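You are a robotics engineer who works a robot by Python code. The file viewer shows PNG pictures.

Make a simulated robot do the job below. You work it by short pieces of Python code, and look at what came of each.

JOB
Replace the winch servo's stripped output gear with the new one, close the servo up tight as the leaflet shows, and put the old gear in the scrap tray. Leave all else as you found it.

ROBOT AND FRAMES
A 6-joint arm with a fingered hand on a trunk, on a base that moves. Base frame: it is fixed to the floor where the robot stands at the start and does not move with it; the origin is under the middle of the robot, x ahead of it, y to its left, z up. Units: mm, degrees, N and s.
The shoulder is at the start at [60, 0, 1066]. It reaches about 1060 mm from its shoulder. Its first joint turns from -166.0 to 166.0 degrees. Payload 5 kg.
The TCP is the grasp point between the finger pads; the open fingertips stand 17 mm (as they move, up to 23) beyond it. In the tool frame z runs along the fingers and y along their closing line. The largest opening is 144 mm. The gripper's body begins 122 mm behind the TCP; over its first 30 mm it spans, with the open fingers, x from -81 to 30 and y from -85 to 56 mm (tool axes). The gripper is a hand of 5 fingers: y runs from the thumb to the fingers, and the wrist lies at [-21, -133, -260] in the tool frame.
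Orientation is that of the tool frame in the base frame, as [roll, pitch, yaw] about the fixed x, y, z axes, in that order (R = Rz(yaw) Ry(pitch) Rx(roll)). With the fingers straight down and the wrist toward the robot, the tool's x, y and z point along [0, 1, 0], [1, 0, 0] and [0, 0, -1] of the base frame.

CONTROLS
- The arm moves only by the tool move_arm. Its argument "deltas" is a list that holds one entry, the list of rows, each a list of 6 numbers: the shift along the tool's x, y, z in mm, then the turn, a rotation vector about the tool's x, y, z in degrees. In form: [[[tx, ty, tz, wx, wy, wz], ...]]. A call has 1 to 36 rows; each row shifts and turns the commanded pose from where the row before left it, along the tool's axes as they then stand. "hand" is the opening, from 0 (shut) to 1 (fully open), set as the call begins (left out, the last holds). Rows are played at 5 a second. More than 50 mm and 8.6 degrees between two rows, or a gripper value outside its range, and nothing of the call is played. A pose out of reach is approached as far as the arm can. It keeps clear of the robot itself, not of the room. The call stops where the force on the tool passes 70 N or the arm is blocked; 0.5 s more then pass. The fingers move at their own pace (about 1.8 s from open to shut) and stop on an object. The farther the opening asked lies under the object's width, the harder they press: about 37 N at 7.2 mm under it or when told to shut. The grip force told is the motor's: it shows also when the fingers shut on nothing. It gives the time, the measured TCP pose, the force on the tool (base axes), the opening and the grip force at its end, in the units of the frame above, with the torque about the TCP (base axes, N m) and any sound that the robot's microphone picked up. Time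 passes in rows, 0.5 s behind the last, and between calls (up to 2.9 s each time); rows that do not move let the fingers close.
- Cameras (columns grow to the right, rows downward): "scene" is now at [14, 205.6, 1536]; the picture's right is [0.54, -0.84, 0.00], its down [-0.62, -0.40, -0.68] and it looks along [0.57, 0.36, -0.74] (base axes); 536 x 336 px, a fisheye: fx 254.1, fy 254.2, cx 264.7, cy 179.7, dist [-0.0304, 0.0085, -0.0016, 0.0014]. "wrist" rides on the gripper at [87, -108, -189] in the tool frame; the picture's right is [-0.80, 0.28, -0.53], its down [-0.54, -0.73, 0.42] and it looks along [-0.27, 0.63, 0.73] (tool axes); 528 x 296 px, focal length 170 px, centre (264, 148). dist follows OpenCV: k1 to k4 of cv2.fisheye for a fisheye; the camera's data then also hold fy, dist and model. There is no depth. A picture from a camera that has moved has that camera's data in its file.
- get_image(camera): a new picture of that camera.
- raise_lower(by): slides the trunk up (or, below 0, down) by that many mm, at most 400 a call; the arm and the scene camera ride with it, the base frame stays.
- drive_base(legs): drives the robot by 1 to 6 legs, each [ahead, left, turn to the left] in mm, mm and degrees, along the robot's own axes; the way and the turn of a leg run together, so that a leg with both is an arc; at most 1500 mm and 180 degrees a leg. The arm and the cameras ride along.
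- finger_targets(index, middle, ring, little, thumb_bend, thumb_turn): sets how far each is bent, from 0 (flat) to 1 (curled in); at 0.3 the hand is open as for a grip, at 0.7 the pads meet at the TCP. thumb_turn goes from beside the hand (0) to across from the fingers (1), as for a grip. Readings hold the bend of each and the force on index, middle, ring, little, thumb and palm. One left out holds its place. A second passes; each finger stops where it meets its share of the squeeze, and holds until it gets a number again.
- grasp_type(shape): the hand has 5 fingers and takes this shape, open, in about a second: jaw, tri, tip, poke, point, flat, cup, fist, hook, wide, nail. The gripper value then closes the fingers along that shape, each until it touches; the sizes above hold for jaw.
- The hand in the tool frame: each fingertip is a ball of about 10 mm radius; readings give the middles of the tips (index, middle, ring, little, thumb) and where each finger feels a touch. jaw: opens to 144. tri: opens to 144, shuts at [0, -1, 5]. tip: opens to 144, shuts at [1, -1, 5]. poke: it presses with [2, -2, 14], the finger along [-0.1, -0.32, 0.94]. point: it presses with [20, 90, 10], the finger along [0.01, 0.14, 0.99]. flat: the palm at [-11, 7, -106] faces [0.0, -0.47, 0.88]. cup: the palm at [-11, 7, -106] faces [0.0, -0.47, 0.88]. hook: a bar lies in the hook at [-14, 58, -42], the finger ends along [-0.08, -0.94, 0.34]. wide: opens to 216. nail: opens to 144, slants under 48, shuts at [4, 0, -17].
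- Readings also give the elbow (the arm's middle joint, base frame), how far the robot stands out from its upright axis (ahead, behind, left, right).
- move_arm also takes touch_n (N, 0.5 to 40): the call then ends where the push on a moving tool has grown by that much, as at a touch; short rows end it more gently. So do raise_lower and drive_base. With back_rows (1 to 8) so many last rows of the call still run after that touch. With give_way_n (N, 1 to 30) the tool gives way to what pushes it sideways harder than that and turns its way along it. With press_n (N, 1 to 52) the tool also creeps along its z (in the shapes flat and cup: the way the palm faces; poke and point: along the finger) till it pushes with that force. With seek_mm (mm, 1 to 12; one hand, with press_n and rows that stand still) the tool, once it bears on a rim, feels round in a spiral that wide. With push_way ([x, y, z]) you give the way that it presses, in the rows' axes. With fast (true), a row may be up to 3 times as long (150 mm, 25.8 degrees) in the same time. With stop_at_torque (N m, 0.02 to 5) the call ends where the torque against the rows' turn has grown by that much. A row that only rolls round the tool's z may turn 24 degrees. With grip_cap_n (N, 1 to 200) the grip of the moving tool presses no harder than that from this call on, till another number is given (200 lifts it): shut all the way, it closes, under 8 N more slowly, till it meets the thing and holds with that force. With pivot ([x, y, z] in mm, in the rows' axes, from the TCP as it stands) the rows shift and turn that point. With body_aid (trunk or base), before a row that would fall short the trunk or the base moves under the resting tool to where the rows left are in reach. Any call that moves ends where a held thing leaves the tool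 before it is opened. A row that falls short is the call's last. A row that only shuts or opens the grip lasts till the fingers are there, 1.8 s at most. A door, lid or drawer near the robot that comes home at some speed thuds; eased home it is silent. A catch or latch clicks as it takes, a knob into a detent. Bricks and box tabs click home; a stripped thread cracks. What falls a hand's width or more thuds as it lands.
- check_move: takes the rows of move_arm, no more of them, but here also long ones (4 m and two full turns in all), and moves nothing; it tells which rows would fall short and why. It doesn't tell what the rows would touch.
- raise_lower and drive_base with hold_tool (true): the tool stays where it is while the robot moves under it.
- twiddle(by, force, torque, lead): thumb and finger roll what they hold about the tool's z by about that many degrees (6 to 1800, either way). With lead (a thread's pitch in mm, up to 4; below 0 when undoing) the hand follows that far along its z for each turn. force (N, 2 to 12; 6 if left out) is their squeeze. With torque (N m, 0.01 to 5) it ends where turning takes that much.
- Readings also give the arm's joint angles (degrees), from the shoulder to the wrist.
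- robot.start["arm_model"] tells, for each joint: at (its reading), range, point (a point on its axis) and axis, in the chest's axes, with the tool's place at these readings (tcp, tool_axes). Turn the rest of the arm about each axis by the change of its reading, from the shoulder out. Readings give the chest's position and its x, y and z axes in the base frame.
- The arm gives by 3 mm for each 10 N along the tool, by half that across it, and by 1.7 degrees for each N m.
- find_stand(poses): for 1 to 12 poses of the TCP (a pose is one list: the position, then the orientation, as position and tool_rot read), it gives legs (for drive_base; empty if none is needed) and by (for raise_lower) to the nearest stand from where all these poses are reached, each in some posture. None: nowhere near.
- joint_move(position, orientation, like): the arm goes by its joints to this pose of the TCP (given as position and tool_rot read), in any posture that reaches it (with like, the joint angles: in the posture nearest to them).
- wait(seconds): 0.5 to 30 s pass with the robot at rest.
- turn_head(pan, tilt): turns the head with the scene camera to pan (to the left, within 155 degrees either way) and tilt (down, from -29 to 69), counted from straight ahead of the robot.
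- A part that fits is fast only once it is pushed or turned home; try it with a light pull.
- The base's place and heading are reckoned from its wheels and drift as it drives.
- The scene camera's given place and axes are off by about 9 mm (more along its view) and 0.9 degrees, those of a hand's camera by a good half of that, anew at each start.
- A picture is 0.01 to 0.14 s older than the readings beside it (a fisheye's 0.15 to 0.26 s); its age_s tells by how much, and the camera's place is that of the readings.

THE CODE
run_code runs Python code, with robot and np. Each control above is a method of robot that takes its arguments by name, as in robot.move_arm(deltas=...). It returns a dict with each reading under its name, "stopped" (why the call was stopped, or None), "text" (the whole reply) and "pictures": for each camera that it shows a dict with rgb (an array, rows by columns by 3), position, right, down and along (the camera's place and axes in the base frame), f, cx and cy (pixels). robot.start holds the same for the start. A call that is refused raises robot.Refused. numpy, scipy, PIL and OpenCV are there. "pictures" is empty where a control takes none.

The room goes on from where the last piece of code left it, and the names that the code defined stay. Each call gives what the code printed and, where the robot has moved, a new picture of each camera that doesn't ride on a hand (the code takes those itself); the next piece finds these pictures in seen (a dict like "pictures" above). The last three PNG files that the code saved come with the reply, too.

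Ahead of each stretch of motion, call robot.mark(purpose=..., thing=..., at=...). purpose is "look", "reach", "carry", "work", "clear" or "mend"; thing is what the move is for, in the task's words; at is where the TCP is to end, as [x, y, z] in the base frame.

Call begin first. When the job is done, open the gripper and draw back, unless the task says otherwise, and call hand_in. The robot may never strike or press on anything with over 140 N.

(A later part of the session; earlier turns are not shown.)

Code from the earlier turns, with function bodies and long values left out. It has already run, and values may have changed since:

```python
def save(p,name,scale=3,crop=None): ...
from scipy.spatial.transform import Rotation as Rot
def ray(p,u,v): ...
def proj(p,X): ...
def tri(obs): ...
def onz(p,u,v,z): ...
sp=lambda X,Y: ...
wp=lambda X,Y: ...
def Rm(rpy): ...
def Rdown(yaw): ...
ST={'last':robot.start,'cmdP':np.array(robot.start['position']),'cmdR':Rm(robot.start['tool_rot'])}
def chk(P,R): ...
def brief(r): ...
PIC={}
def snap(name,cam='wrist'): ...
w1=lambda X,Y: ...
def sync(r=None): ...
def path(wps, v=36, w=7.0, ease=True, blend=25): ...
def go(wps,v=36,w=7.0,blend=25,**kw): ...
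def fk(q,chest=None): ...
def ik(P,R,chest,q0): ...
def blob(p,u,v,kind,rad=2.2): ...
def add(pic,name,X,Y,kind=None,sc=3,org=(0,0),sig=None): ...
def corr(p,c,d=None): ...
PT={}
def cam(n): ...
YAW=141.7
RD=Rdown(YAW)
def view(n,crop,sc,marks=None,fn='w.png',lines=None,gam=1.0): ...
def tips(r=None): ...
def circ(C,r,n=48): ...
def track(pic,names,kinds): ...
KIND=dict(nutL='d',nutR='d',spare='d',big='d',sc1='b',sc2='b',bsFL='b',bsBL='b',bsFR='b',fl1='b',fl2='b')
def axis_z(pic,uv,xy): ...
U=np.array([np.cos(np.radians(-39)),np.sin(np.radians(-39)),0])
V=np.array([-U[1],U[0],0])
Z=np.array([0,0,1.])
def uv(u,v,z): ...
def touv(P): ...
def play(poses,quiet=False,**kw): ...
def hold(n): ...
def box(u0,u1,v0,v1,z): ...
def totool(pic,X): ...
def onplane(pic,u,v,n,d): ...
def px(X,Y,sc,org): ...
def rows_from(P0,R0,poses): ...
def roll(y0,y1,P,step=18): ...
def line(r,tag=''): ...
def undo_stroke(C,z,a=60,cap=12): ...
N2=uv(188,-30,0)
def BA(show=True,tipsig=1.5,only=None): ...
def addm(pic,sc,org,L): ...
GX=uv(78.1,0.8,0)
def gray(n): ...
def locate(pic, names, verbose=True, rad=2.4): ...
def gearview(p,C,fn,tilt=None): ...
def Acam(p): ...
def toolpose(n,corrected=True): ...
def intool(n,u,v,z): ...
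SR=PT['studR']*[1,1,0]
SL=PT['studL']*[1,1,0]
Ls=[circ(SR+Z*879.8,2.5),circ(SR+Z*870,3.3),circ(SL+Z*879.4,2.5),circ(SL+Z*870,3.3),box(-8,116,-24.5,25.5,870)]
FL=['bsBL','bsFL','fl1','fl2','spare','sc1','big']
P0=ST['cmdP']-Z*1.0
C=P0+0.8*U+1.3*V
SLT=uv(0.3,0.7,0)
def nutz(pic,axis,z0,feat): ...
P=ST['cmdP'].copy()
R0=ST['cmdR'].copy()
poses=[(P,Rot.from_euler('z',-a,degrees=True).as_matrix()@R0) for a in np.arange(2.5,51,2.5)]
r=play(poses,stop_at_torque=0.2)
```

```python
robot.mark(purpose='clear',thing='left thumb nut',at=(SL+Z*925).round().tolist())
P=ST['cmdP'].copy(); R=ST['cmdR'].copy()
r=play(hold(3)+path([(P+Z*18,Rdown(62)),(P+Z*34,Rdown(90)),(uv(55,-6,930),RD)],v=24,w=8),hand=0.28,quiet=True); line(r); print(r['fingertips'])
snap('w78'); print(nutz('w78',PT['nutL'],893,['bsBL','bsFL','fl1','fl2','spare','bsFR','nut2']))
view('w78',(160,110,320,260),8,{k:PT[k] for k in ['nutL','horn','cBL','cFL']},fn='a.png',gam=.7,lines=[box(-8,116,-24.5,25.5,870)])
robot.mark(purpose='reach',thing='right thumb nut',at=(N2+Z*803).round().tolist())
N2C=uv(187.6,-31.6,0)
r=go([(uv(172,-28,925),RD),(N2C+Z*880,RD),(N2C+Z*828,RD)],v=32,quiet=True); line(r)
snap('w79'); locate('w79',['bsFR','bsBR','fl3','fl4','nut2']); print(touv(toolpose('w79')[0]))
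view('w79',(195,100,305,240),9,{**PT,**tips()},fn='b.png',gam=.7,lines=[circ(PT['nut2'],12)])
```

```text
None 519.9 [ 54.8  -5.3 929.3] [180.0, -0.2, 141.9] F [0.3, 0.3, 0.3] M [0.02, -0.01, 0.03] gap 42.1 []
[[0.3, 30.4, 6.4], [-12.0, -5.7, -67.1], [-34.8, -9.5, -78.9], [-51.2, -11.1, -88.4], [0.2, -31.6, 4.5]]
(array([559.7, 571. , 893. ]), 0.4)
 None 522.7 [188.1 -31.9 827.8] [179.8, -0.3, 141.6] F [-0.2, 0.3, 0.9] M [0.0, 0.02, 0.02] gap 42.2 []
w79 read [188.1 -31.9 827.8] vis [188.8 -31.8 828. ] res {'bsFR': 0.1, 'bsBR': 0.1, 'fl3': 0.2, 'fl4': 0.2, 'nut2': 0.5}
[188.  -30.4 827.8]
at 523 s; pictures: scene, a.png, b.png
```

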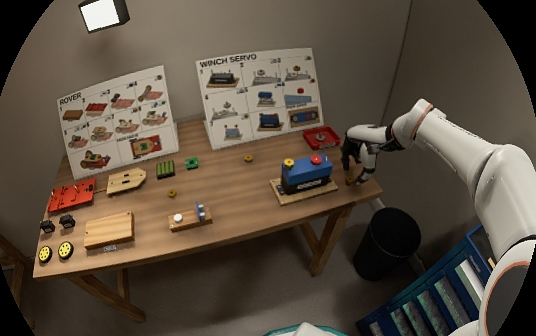

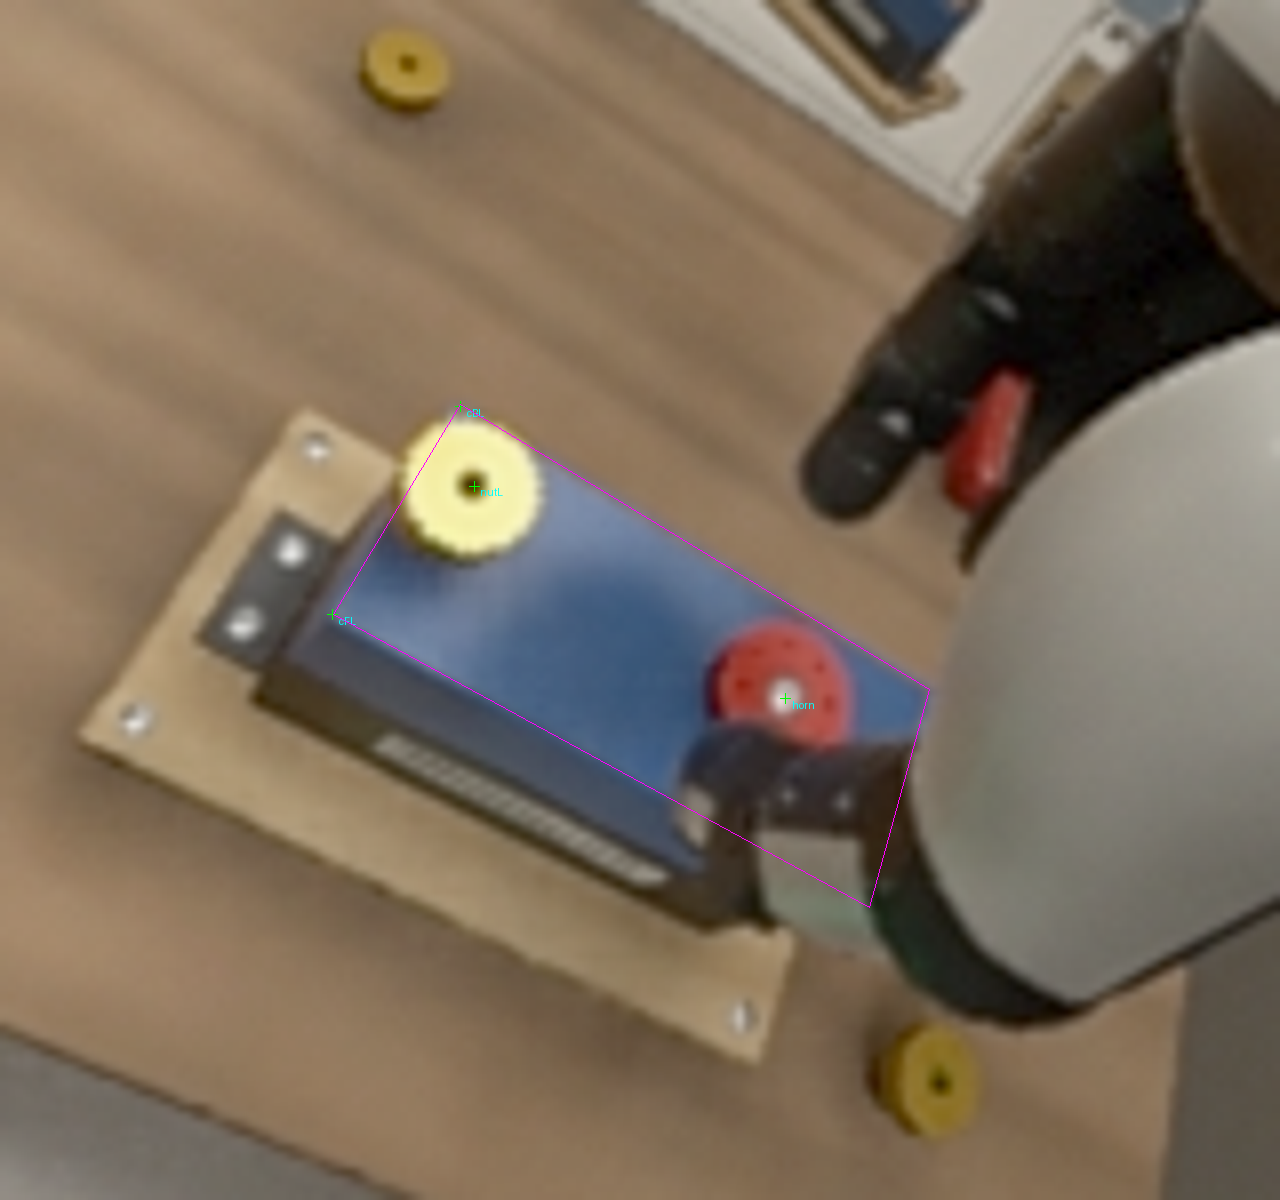

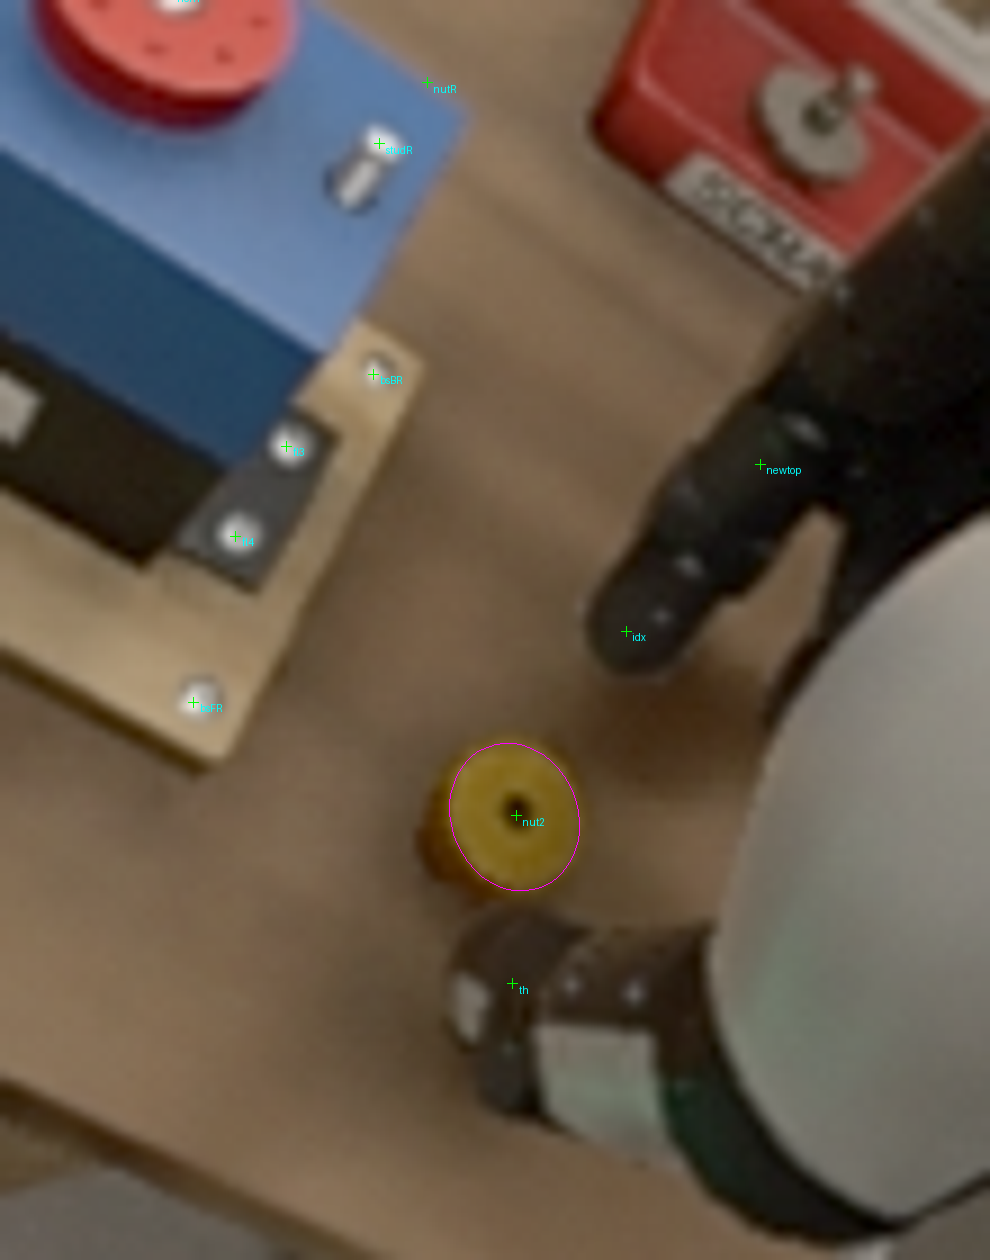

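```python
N2C=uv(187.3,-31.9,0)
r=go([(N2C+Z*803.5,RD)],v=12,touch_n=4,quiet=True); line(r)
r=play(hold(2),hand=0,grip_cap_n=12,quiet=True); line(r); print(r['fingertips'])
snap('w80'); locate('w80',['bsFR','bsBR','fl3','fl4','studR']); T,R=toolpose('w80'); zt=T[2]-PT['nut2'][2]; print(touv(T),zt)
robot.mark(purpose='carry',thing='right thumb nut',at=(SR+Z*898).round().tolist())
SRC=uv(108.6,0.9,0)
r=go([(N2C+Z*850,RD),(uv(175,-26,922),RD),(uv(118,-3,924),RD),(SRC+Z*918,RD),(SRC+Z*908,RD)],v=28,blend=15,quiet=True); line(r)
snap('w81'); KIND['horn']='b'; FR=['bsBL','bsFL','fl1','fl2','nutL','bsFR','spare']
locate('w81',FR); T,R=toolpose('w81'); print(touv(T))
q=blob(PIC['w81'],262,185.5,'d',3); hn=intool('w81',*q,zt); print(q,hn,touv(T+R@hn))
view('w81',(225,155,295,215),18,{k:PT[k] for k in ['horn','bsFR']},fn='b.png',gam=.7,lines=Ls+[circ(SR+Z*(T[2]-zt),12),circ(GX+Z*882,15.7)])
```

```text
None 524.2 [187.2 -30.1 802.5] [179.9, -0.3, 141.6] F [0.6, 0.1, -0.9] M [0.0, -0.02, 0.0] gap 42.2 []
 None 526.1 [186.6 -31.  804.4] [179.8, -0.3, 141.6] F [0.1, 0.4, 0.0] M [-0.03, 0.0, -0.01] gap 17.5 ['touch: [[1.0, 10.4, 6.5], -, -, -, [0.8, -13.1, 4.7]]']
[[0.9, 18.1, 5.8], [-12.0, -5.1, -76.5], [-34.8, -8.8, -88.2], [-50.9, -9.8, -95.6], [0.3, -22.5, 4.0]]
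w80 read [186.6 -31.  804.4] vis [186.7 -30.6 804.5] res {'bsFR': 0.1, 'bsBR': 0.1, 'fl3': 0.4, 'fl4': 0.3, 'studR': 0.4}
[187.3 -30.3 803.8] -0.5390259735186191
 None 528.2 [107.2   2.9 908.7] [-180.0, 0.0, 142.0] F [0.4, 0.7, 0.0] M [-0.02, 0.03, -0.01] gap 17.2 ['touch: [[1.4, 11.5, 5.6], -, -, -, [1.7, -13.2, 4.4]]']
w81 read [107.2   2.9 908.7] vis [107.2   3.1 909. ] res {'bsBL': 0.7, 'bsFL': 0.1, 'fl1': 0.9, 'fl2': 0.2, 'nutL': 0.2, 'bsFR': 0.1, 'spare': 0.4}
[108.5   1.6 909.6]
(260.7290378880171, 186.1287331846874) [ 0.19060832 -1.49852535 -0.53902597] [108.3   0.1 910.2]
at 528 s; pictures: scene, b.png
```

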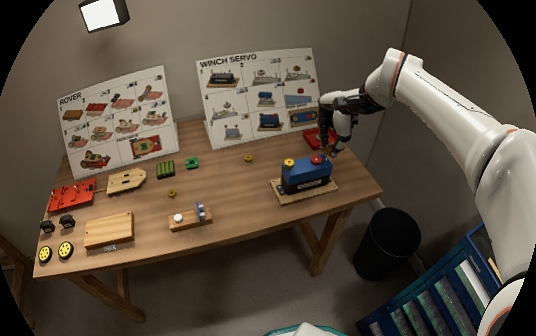

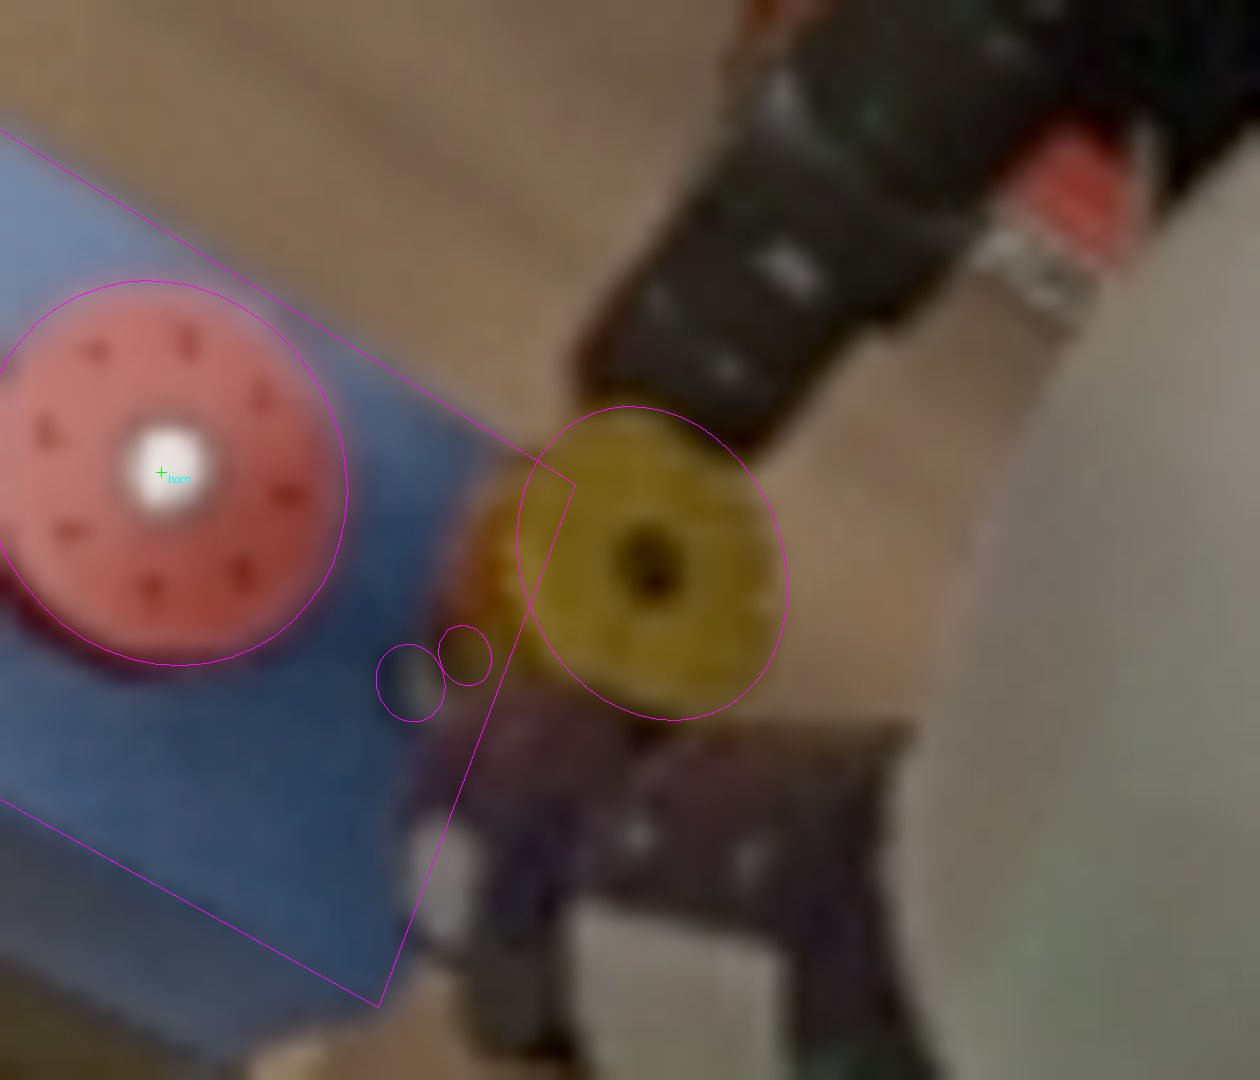

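```python
SRC=SRC+0.4*U+0.5*V
robot.mark(purpose='work',thing='right thumb nut',at=(SR+Z*893).round().tolist())
r=play([(SRC+Z*z,RD) for z in np.arange(906.5,893,-1.2)],touch_n=2.5); print(r['fingertips'])
snap('w82'); FR=['bsFL','fl2','nutL','bsFR','spare','horn']; print(nutz('w82',PT['nutR'],897.5,FR),touv(toolpose('w82')[0]))
view('w82',(225,155,295,215),18,{k:PT[k] for k in ['horn','bsFR']},fn='b.png',gam=.7,lines=Ls+[circ(SR+Z*897.6,12),circ(GX+Z*882,15.7)])
```

```text
{'stopped': "stopped in row 9: the force on the tool changed by as much as was asked; the commanded pose now lies on the row's line, as far along as the tool got", 'time_s': 530.6, 'position': [646.4, 503.6, 897.8], 'tool_rot': [179.9, -0.1, 142.0], 'wrist_force': [-2.1, 2.0, -0.1], 'moment': [0.0, -0.04, 0.0], 'finger_gap': 17.2, 'grip_force': 12.8, 'finger forces': [11.6, 0.0, 0.0, 0.0, 11.7, 0.0]}
   ['touch: [[1.2, 11.2, 5.7], -, -, -, [0.4, -14.3, 4.5]]', "joints allow a turn about the tool's z of: [140.0, -90.0]", "stopped in row 9: the force on the tool changed by as much as was asked; the commanded pose now lies on the row's line, as far along as the tool got"]
   cmd [645.8 503.1 897.8] tips [0.9, 18.1, 5.8] [0.9, -22.4, 4.2]
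[[0.9, 18.1, 5.8], [-10.8, -4.3, -82.5], [-36.6, -7.0, -91.9], [-52.0, -7.8, -100.7], [0.9, -22.4, 4.2]]
(array([644.8, 502.7, 897.3]), 0.1) [108.8   2.  897.7]
at 531 s; pictures: scene, b.png
```

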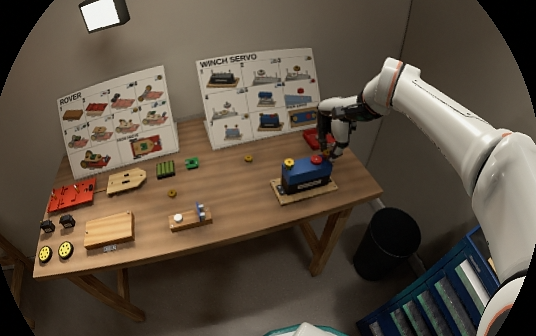

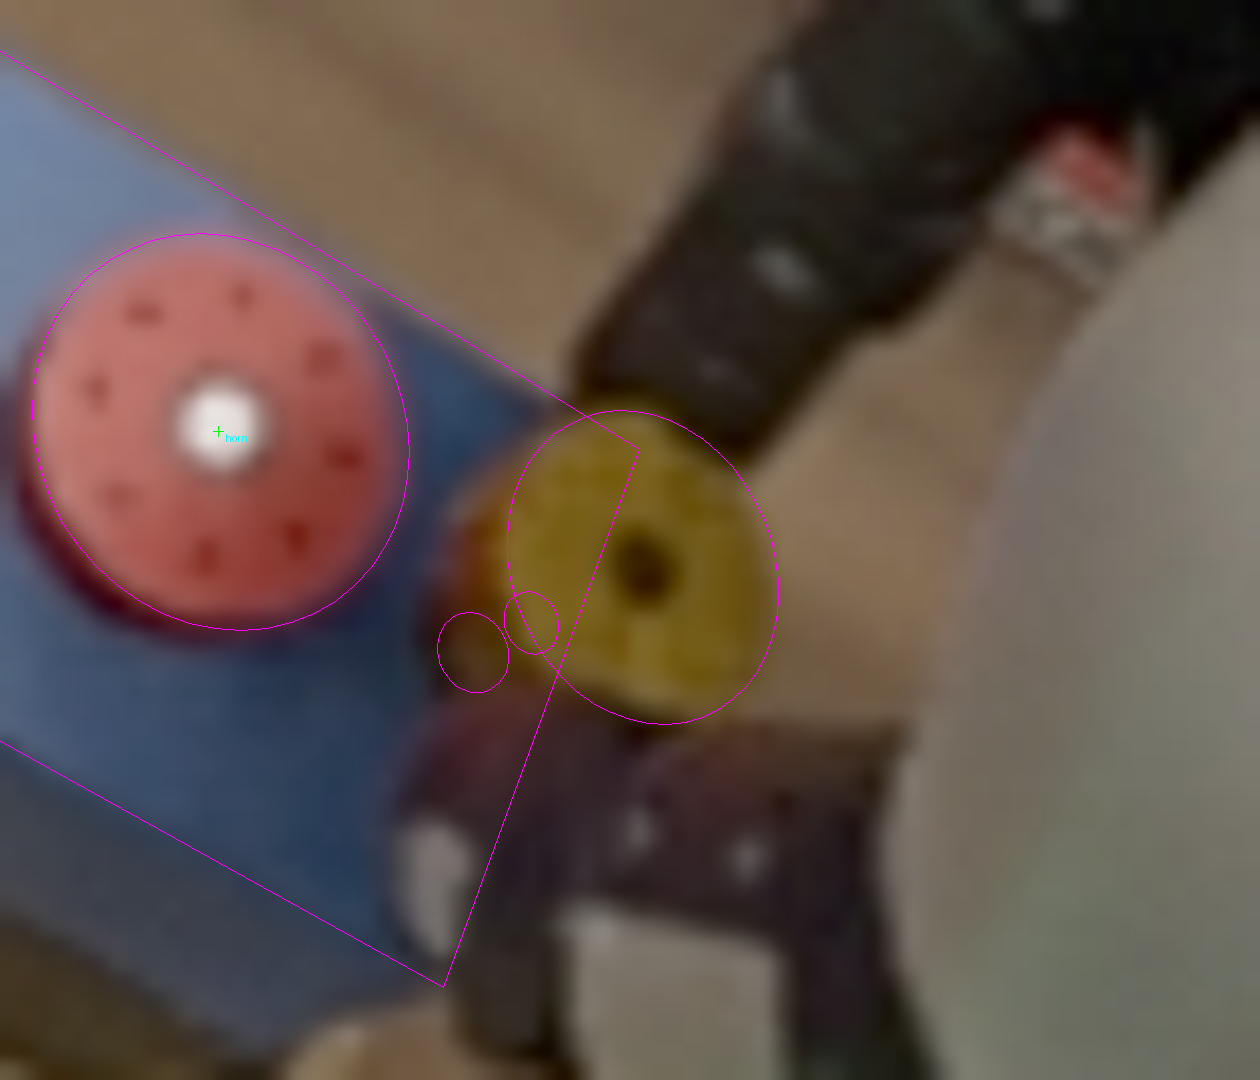

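```python
P0=ST['cmdP']-Z*1.2; C=P0-0.7*U-1.5*V
poses=[(C+Rot.from_euler('z',a,degrees=True).apply(P0-C)+Z*a/360,Rdown(YAW+a)) for a in np.linspace(0,-42,7)[1:]]
r=play(poses,stop_at_torque=0.12,quiet=True); line(r)
SRT=uv(108.3,0.0,0)
if not r['stopped']:
    r=play(hold(1)+[(SRT+Z*896.2,Rdown(YAW-36))]+roll(YAW-36,YAW,SRT+Z*896.2,20),hand=0.225,quiet=True); line(r)
    r=robot.twiddle(by=760,lead=1.0,force=8,torque=0.12); brief(r)
snap('w83'); print(nutz('w83',PT['nutR'],894.5,FR),touv(toolpose('w83')[0]))
view('w83',(225,155,295,215),18,{k:PT[k] for k in ['horn','bsFR']},fn='b.png',gam=.7,lines=[circ(SR+Z*893.3,12),circ(GX+Z*882,15.7)])
```

```text
None 532.2 [110.2   1.6 897.4] [179.8, -0.3, 100.1] F [-4.6, 0.5, 1.9] M [-0.04, 0.0, 0.0] gap 16.8 ['touch: [[0.9, 9.4, 6.4], -, -, -, [1.0, -15.3, 5.3]]']
 None 536.0 [108.4   0.2 896.5] [179.8, -0.2, 141.7] F [0.0, 0.1, -0.2] M [-0.04, 0.04, -0.02] gap 32.7 []
{'stopped': None, 'time_s': 574.3, 'position': [645.0, 502.2, 894.3], 'tool_rot': [179.8, -0.2, 141.7], 'wrist_force': [-0.7, -0.3, -0.6], 'moment': [0.01, 0.03, -0.02], 'finger_gap': 25.2, 'grip_force': 0.0, 'finger forces': [0.1, 0.0, 0.1, 0.0, 0.1, 0.0]}
   ['mean force: [0.84, 0.65, 0.09]', 'fingers rolled: 761.0', 'strokes: 18']
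(array([644.9, 502.2, 894.1]), 0.5) [109.2   0.3 895.1]
at 574 s; pictures: scene, b.png
```

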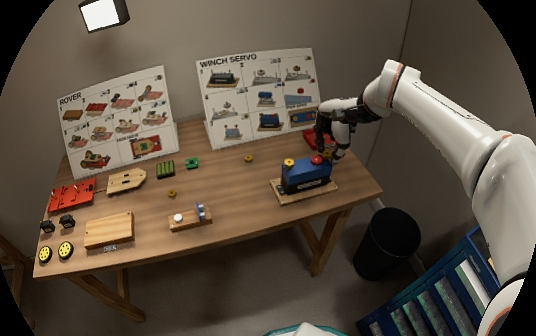

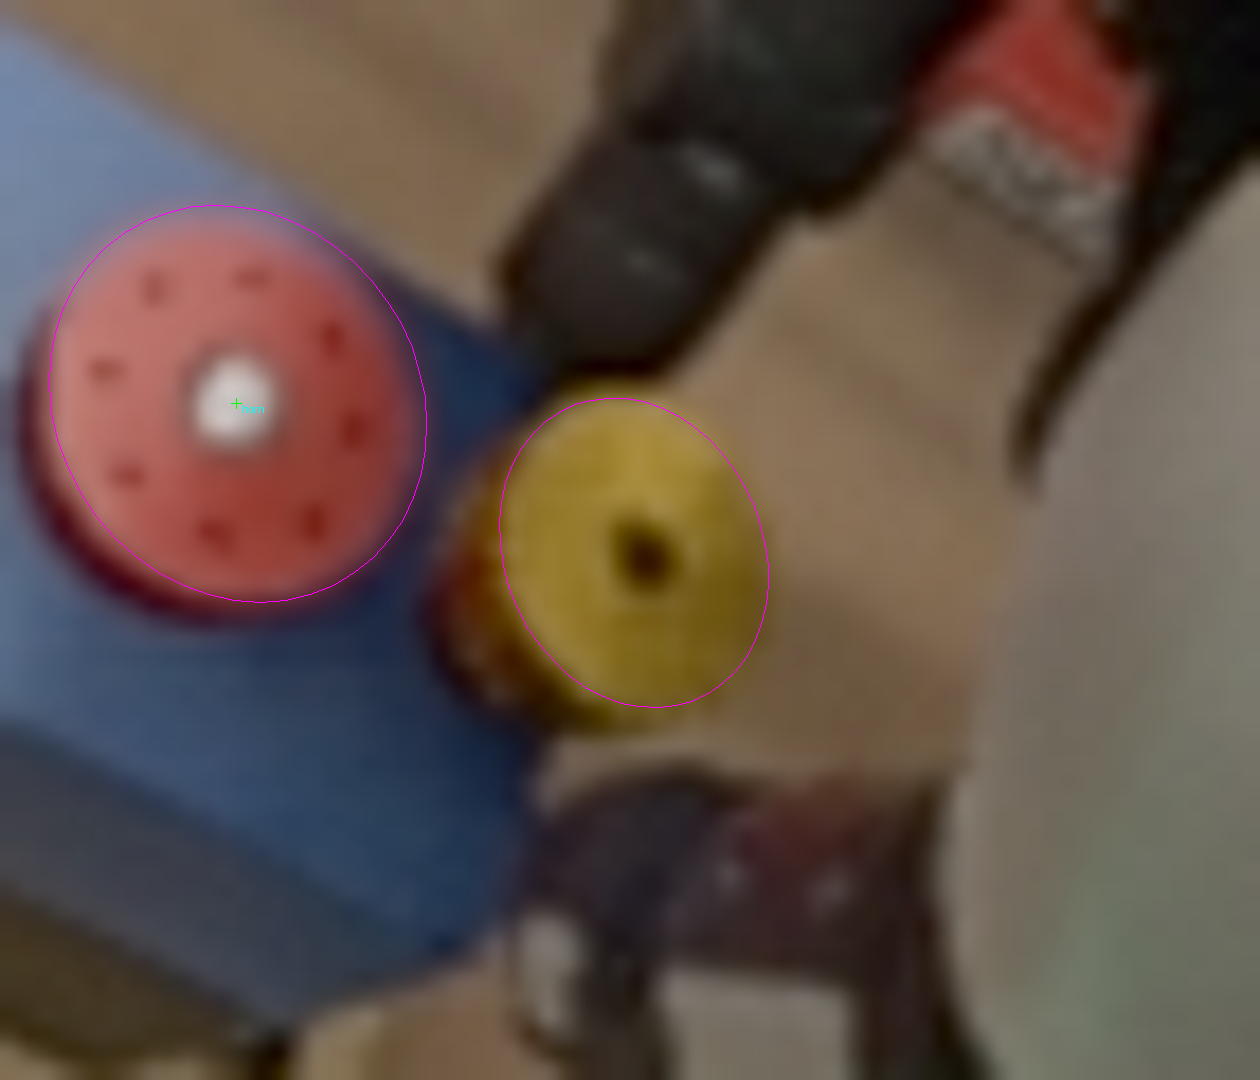

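```python
ST['cmdP']=SRT+Z*894.1; ST['cmdR']=RD
def tight_stroke(yfrom,a=35,tq=0.1,cap=16,z=893.8):
    P=SRT+Z*z; y0=YAW+a
    r=play(hold(1)+[(P,Rdown(yfrom+4))]+roll(yfrom+4,y0,P,20),hand=0.225,quiet=True)
    if r['stopped']: line(r,'back'); return r
    r=play(hold(1),hand=0,grip_cap_n=cap,quiet=True)
    r=play(roll(y0,YAW-a,P,7),stop_at_torque=tq,quiet=True); line(r); print('   ',r['fingertips'][0],r['fingertips'][4])
    return r
y=YAW
for k in range(7):
    r=tight_stroke(y); y=YAW-35
    if r['stopped'] or r['fingertips'][4][0]-r['fingertips'][0][0]>3.5: break
```

```text
None 579.9 [109.1   0.6 893.4] [-180.0, -0.5, 107.0] F [1.4, -0.5, 0.5] M [0.02, -0.04, 0.03] gap 18.3 ['touch: [[0.5, 10.5, 5.9], -, -, -, [1.4, -13.5, 3.8]]']
    [1.2, 18.3, 5.9] [1.0, -21.0, 3.9]
 None 586.7 [110.9  -1.3 895. ] [179.8, -0.3, 106.8] F [-2.0, 0.6, 0.1] M [-0.01, 0.0, 0.0] gap 18.9 ['touch: [[1.6, 12.2, 5.8], -, -, -, [-0.3, -12.2, 4.0]]']
    [1.0, 18.7, 5.8] [0.2, -21.3, 4.3]
 None 593.5 [108.2  -0.5 893.2] [179.8, -0.3, 106.9] F [-1.5, 0.0, 0.4] M [0.0, -0.03, 0.05] gap 18.5 ['touch: [[0.1, 11.9, 5.6], -, -, -, [-0.7, -12.7, 4.2]]']
    [1.3, 18.2, 5.3] [0.0, -20.9, 4.2]
 None 600.6 [109.4   0.8 893.7] [-180.0, -0.3, 107.2] F [0.5, -0.2, 0.2] M [0.0, -0.02, 0.1] gap 18.5 ['touch: [[2.1, 11.2, 6.0], -, -, -, [-0.3, -11.6, 4.2]]']
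    [2.1, 19.5, 5.9] [-0.2, -21.7, 3.8]
 stopped in row 11: the torque grew by the amount asked; the commanded pose is now the measured one 607.9 [112.5  -1.4 893.3] [179.7, -0.3, 107.6] F [1.0, -4.0, -0.2] M [0.0, 0.0, 0.21] gap 20.6 ['touch: [[2.0, 11.3, 4.7], -, -, -, [1.3, -13.2, 3.9]]']
    [0.8, 18.1, 5.3] [-3.7, -19.5, 2.6]
at 608 s; pictures: scene
```

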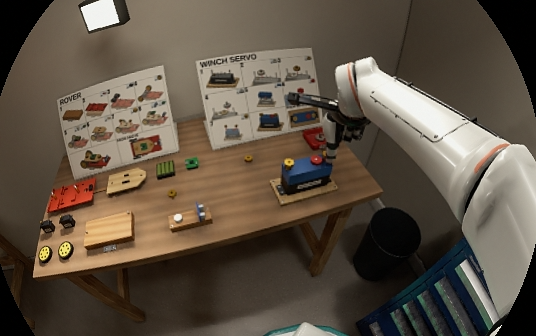

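```python
robot.mark(purpose='clear',thing='right thumb nut',at=(SR+Z*920).round().tolist())
P=SRT+Z*893.8; R=Rdown(107.6)
r=play([(P,R)]*3+path([(SRT+Z*912,Rdown(112)),(uv(85,0,924),RD)],v=22,w=8)[1:],hand=0.26,quiet=True); line(r)
snap('w84'); FA=['bsBL','bsFL','fl1','fl2','spare','bsFR','nutL']; print(nutz('w84',PT['nutR'],893.3,FA),touv(toolpose('w84')[0]))
view('w84',(160,110,320,260),8,{k:PT[k] for k in ['nutL','nutR','horn']},fn='a.png',gam=.7,lines=[box(-8,116,-24.5,25.5,870)])
robot.mark(purpose='mend',thing='left thumb nut',at=(SL+Z*893).round().tolist())
SLT=uv(0.2,0.3,0); Y0=YAW+35
r=go([(uv(8,0,922),Rdown(Y0)),(SLT+Z*910,Rdown(Y0)),(SLT+Z*893.3,Rdown(Y0))],v=22,w=8,blend=10,quiet=True); line(r)
r=play(hold(2),hand=0,grip_cap_n=16,quiet=True); line(r); print(r['fingertips'][0],r['fingertips'][4])
```

```text
None 610.0 [ 84.3   0.5 924.5] [-179.8, -0.1, 141.7] F [-0.2, -0.7, 0.1] M [0.0, 0.03, -0.05] gap 39.8 []
(array([644.7, 503.5, 893.4]), 0.8) [ 83.9   1.4 924.2]
 None 612.1 [ -1.5   0.7 894.2] [-179.8, -0.3, 176.4] F [0.5, 0.1, 0.6] M [0.02, 0.04, 0.01] gap 39.8 []
 None 614.0 [ -2.    0.9 893.9] [-179.9, -0.3, 176.4] F [0.3, 1.0, 0.7] M [0.0, -0.03, 0.0] gap 19.5 ['touch: [[-0.2, 10.2, 5.9], -, -, -, [1.1, -13.2, 4.2]]']
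[1.2, 18.1, 4.7] [0.1, -21.9, 3.6]
at 614 s; pictures: scene, a.png
```

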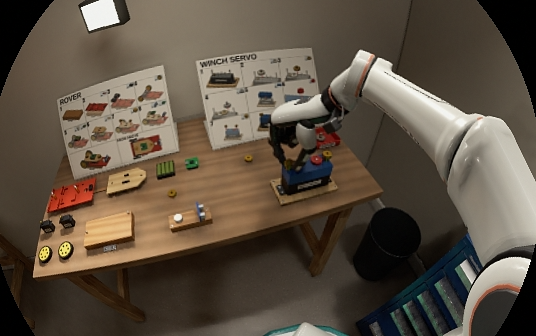

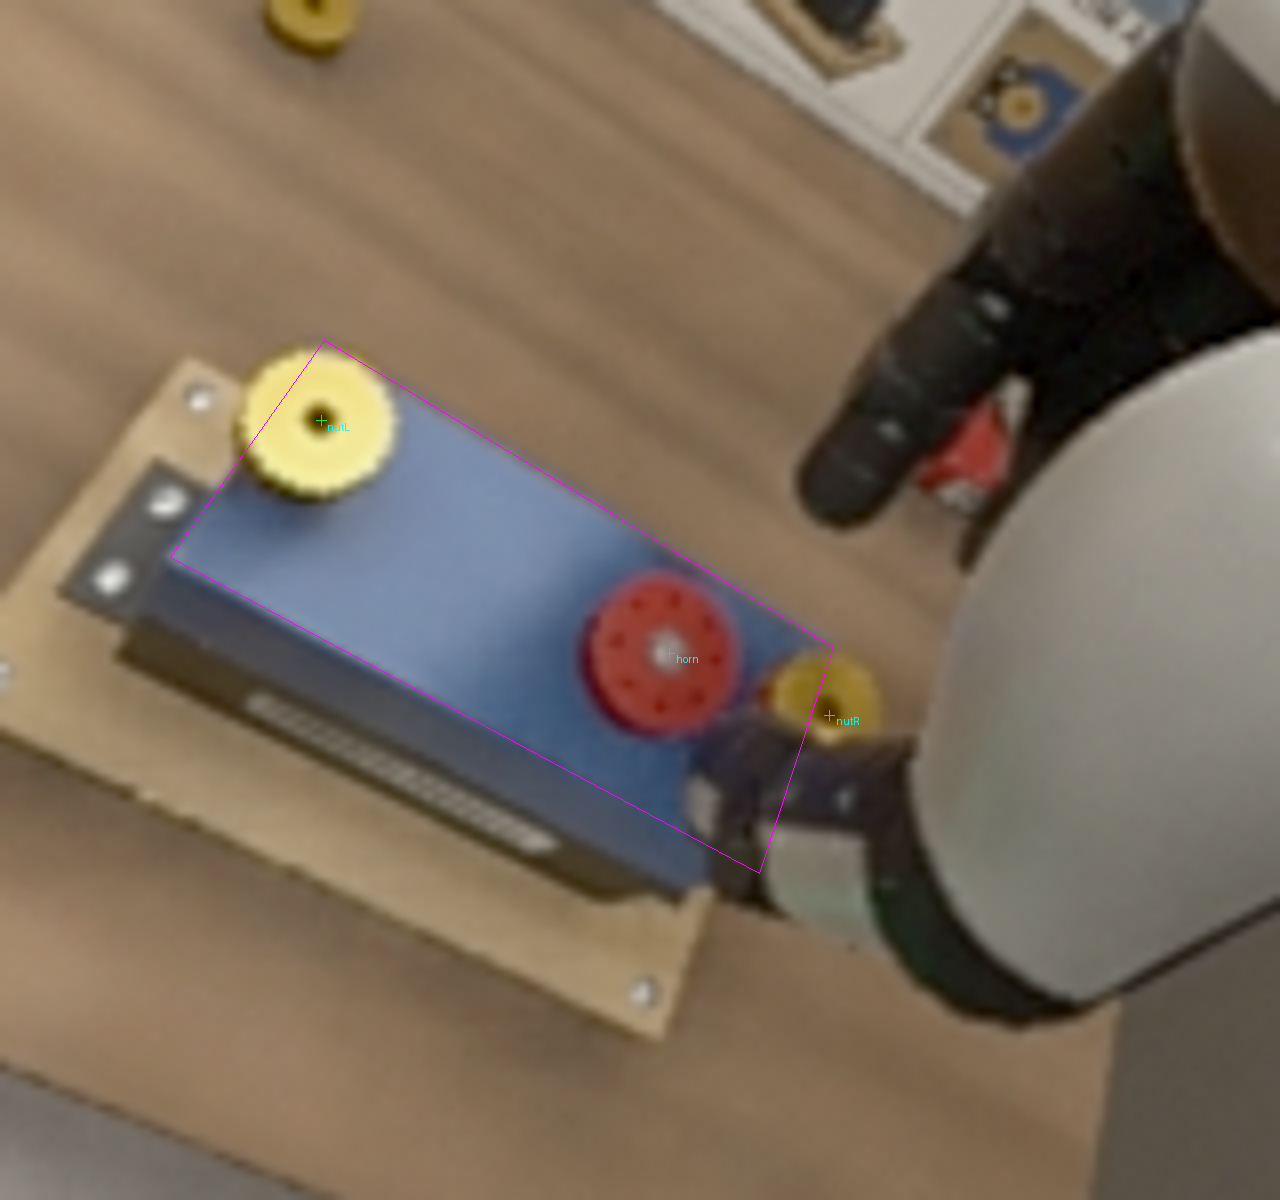

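```python
robot.mark(purpose='work', thing='left thumb nut', at=[float(x) for x in ST['cmdP']])
r=play(roll(Y0,Y0-25,ST['cmdP'],5),stop_at_torque=0.18)
print(r['text'])
```

```text
{'stopped': None, 'time_s': 615.5, 'position': [560.4, 571.7, 893.9], 'tool_rot': [-179.7, -0.6, 151.7], 'wrist_force': [1.8, -1.3, -0.3], 'moment': [0.05, 0.06, 0.09], 'finger_gap': 19.9, 'grip_force': 16.1, 'finger forces': [14.1, 0.0, 0.1, 0.1, 14.7, 0.0]}
   ['touch: [[1.8, 10.2, 4.9], -, -, -, [-2.3, -14.0, 3.9]]', "joints allow a turn about the tool's z of: [140.0, -90.0]"]
   cmd [560.5 570.7 893.3] tips [1.7, 17.8, 5.2] [-2.8, -21.7, 4.0]
time_s: 615.5
position: [560.4, 571.7, 893.9]
tool_rot: [-179.7, -0.6, 151.7]
wrist_force: [1.8, -1.3, -0.3]
moment: [0.05, 0.06, 0.09]
finger_gap: 19.9
grip_force: 16.1
shape: tip
bend: [0.66, 1.0, 1.0, 1.0, 0.63, 1.0]
finger forces: [14.1, 0.0, 0.1, 0.1, 14.7, 0.0]
fingertips: [[1.7, 17.8, 5.2], [-11.8, -3.3, -82.8], [-35.8, -6.3, -93.5], [-52.4, -7.3, -100.8], [-2.8, -21.7, 4.0]]
touch: [[1.8, 10.2, 4.9], -, -, -, [-2.3, -14.0, 3.9]]
joint angles: [-38.3, -2.5, 0.0, 104.5, 6.0, 52.9, -47.0]
elbow: [199.6, 188.3, 1200.7]
joints allow a turn about the tool's z of: [140.0, -90.0]
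trunk travel left (down, up): [-256.0, 334.0]
robot x, y, heading: [116.3, 174.8, -0.1]
stands out: [538.0, 319.0, 458.0, 319.0]
chest position: [119.8, 174.8, 847.7]
chest axes: [[1.0, 0.0022, -0.0006], [-0.0022, 1.0, -0.0011], [0.0006, 0.0011, 1.0]]
head pan, tilt: [32.8, 47.5]
at 616 s; pictures: scene
```

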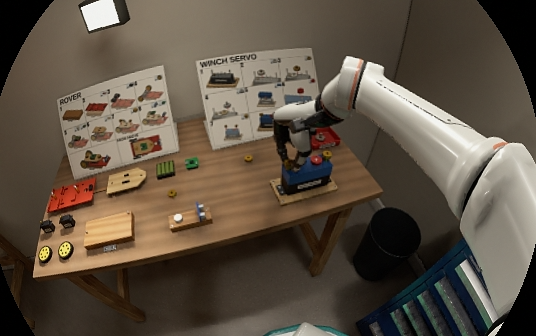

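```python
r=play(roll(Y0-25,Y0-50,ST['cmdP'],5),stop_at_torque=0.13)
print(r['text'])
```

```text
{'stopped': None, 'time_s': 617.3, 'position': [561.6, 570.5, 893.0], 'tool_rot': [-179.7, 0.2, 126.5], 'wrist_force': [4.3, -6.4, 0.7], 'moment': [0.0, -0.03, 0.15], 'finger_gap': 19.8, 'grip_force': 15.9, 'finger forces': [13.6, 0.1, 0.0, 0.1, 16.2, 0.0]}
   ['touch: [[0.8, 10.2, 5.2], -, -, -, [0.4, -13.6, 3.4]]', "joints allow a turn about the tool's z of: [120.0, -120.0]"]
   cmd [560.5 570.7 893.3] tips [0.8, 16.6, 5.5] [-2.3, -22.6, 4.3]
time_s: 617.3
position: [561.6, 570.5, 893.0]
tool_rot: [-179.7, 0.2, 126.5]
wrist_force: [4.3, -6.4, 0.7]
moment: [0.0, -0.03, 0.15]
finger_gap: 19.8
grip_force: 15.9
shape: tip
bend: [0.66, 1.0, 1.0, 1.0, 0.63, 1.0]
finger forces: [13.6, 0.1, 0.0, 0.1, 16.2, 0.0]
fingertips: [[0.8, 16.6, 5.5], [-12.4, -3.8, -83.0], [-35.8, -6.3, -93.5], [-52.4, -7.3, -100.8], [-2.3, -22.6, 4.3]]
touch: [[0.8, 10.2, 5.2], -, -, -, [0.4, -13.6, 3.4]]
joint angles: [-46.1, -5.2, 0.0, 107.3, -21.6, 48.8, 1.6]
elbow: [185.1, 181.1, 1202.1]
joints allow a turn about the tool's z of: [120.0, -120.0]
trunk travel left (down, up): [-256.0, 334.0]
robot x, y, heading: [116.3, 174.8, -0.1]
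stands out: [522.0, 319.0, 454.0, 319.0]
chest position: [119.9, 174.5, 847.7]
chest axes: [[1.0, 0.0022, -0.0007], [-0.0022, 1.0, -0.0009], [0.0007, 0.0009, 1.0]]
head pan, tilt: [32.8, 47.5]
at 617 s; pictures: scene
```

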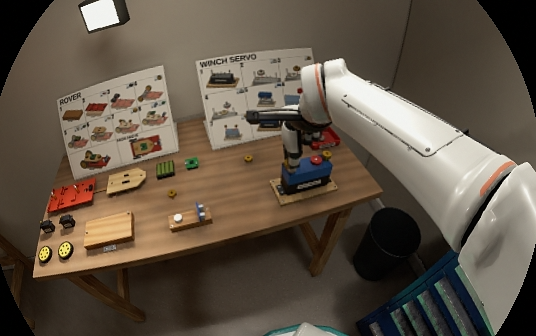

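```python
P=ST['cmdP']+np.array([0.6,-0.8,0])
r=play(roll(Y0-50,Y0-75,P,5),stop_at_torque=0.09)
print(r['text'])
```

```text
{'stopped': None, 'time_s': 618.8, 'position': [560.8, 572.2, 893.3], 'tool_rot': [-179.7, -0.3, 101.7], 'wrist_force': [-1.4, 5.5, -0.8], 'moment': [0.06, -0.05, 0.17], 'finger_gap': 20.5, 'grip_force': 16.6, 'finger forces': [16.5, 0.0, 0.1, 0.1, 13.5, 0.0]}
   ['touch: [[-1.0, 11.2, 5.9], -, -, -, [2.9, -13.1, 4.3]]', "joints allow a turn about the tool's z of: [90.0, -140.0]"]
   cmd [561.1 569.9 893.3] tips [0.8, 16.6, 5.5] [3.2, -21.5, 4.0]
time_s: 618.8
position: [560.8, 572.2, 893.3]
tool_rot: [-179.7, -0.3, 101.7]
wrist_force: [-1.4, 5.5, -0.8]
moment: [0.06, -0.05, 0.17]
finger_gap: 20.5
grip_force: 16.6
shape: tip
bend: [0.66, 1.0, 1.0, 1.0, 0.63, 1.0]
finger forces: [16.5, 0.0, 0.1, 0.1, 13.5, 0.0]
fingertips: [[0.8, 16.6, 5.5], [-12.4, -3.8, -83.0], [-35.8, -6.3, -93.5], [-52.4, -7.3, -100.8], [3.2, -21.5, 4.0]]
touch: [[-1.0, 11.2, 5.9], -, -, -, [2.9, -13.1, 4.3]]
joint angles: [-53.5, -2.7, 0.0, 104.7, -46.4, 61.6, 38.5]
elbow: [192.5, 192.4, 1201.1]
joints allow a turn about the tool's z of: [90.0, -140.0]
trunk travel left (down, up): [-256.0, 334.0]
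robot x, y, heading: [116.2, 175.0, -0.0]
stands out: [508.0, 319.0, 475.0, 319.0]
chest position: [119.4, 175.7, 848.0]
chest axes: [[1.0, 0.0026, -0.0003], [-0.0026, 1.0, -0.0018], [0.0003, 0.0018, 1.0]]
head pan, tilt: [32.8, 47.5]
at 619 s; pictures: scene
```

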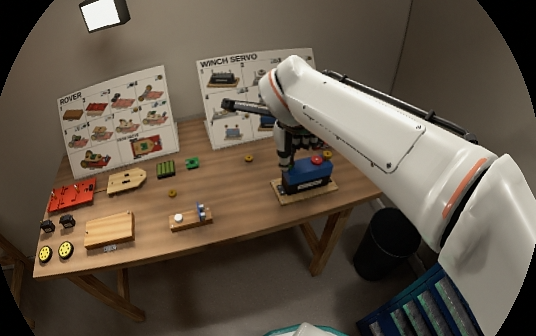

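```python
P=ST['cmdP']+np.array([-0.3,0.3,0])
r=play(roll(Y0-75,Y0-100,P,5)+hold(0) if False else roll(Y0-75,Y0-100,P,5),stop_at_torque=0.08)
print(r['text'])
```

```text
{'stopped': None, 'time_s': 620.4, 'position': [560.1, 572.1, 894.4], 'tool_rot': [179.9, 0.1, 76.6], 'wrist_force': [1.9, 6.1, 0.2], 'moment': [-0.01, 0.06, 0.1], 'finger_gap': 19.7, 'grip_force': 16.1, 'finger forces': [15.0, 0.0, 0.0, 0.0, 12.9, 0.1]}
   ['touch: [[0.2, 9.9, 6.5], -, -, -, [0.1, -13.9, 3.6]]', "joints allow a turn about the tool's z of: [70.0, -170.0]"]
   cmd [560.8 570.2 893.3] tips [1.6, 16.7, 6.4] [2.0, -22.2, 4.2]
time_s: 620.4
position: [560.1, 572.1, 894.4]
tool_rot: [179.9, 0.1, 76.6]
wrist_force: [1.9, 6.1, 0.2]
moment: [-0.01, 0.06, 0.1]
finger_gap: 19.7
grip_force: 16.1
shape: tip
bend: [0.66, 1.0, 1.0, 1.0, 0.63, 1.0]
finger forces: [15.0, 0.0, 0.0, 0.0, 12.9, 0.1]
fingertips: [[1.6, 16.7, 6.4], [-12.9, -3.8, -84.6], [-35.8, -6.3, -93.5], [-52.4, -7.3, -100.8], [2.0, -22.2, 4.2]]
touch: [[0.2, 9.9, 6.5], -, -, -, [0.1, -13.9, 3.6]]
joint angles: [-58.6, 4.4, 0.0, 96.8, -61.5, 83.4, 58.5]
elbow: [212.0, 230.7, 1198.6]
joints allow a turn about the tool's z of: [70.0, -170.0]
trunk travel left (down, up): [-256.0, 334.0]
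robot x, y, heading: [116.3, 174.9, -0.1]
stands out: [502.0, 319.0, 531.0, 319.0]
chest position: [119.6, 175.6, 848.0]
chest axes: [[1.0, 0.0024, -0.0005], [-0.0024, 1.0, -0.0019], [0.0005, 0.0019, 1.0]]
head pan, tilt: [32.8, 47.5]
at 620 s; pictures: scene
```

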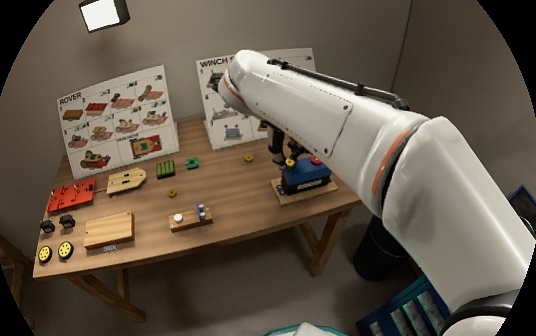

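```python
pic=snap('w85')
save(pic,'w85.png',2)
print({k:v for k,v in pic.items() if k!='rgb'})
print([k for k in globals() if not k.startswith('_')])
```

```text
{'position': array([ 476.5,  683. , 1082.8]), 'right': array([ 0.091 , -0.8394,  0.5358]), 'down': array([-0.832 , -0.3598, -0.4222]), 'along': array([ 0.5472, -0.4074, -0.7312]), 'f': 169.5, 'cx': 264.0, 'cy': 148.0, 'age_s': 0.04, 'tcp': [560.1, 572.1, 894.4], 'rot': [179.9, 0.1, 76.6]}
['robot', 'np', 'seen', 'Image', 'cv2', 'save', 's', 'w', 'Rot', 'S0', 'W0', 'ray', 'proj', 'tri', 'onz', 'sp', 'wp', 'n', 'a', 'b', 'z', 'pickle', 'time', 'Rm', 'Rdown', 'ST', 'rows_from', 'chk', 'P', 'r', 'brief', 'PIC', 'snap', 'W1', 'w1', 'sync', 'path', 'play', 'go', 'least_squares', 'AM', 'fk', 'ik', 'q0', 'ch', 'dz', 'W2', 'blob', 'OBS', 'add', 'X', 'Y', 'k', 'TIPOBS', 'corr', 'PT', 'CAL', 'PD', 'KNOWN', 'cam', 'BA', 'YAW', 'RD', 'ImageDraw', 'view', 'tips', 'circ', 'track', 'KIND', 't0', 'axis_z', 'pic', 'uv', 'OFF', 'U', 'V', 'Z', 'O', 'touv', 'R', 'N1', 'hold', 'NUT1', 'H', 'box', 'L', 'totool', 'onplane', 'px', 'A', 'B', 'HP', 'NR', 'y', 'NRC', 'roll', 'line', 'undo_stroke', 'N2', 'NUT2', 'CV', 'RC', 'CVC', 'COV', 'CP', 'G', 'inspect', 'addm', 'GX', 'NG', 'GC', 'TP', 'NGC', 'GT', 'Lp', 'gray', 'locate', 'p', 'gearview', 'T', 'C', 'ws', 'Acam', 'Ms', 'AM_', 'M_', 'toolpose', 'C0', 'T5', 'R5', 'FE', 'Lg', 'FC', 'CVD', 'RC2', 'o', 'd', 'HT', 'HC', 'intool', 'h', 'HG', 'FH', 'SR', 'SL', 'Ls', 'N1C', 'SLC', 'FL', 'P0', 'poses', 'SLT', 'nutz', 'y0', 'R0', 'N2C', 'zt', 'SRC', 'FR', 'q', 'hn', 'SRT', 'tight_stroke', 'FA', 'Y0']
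at 620 s; pictures: w85.png
```

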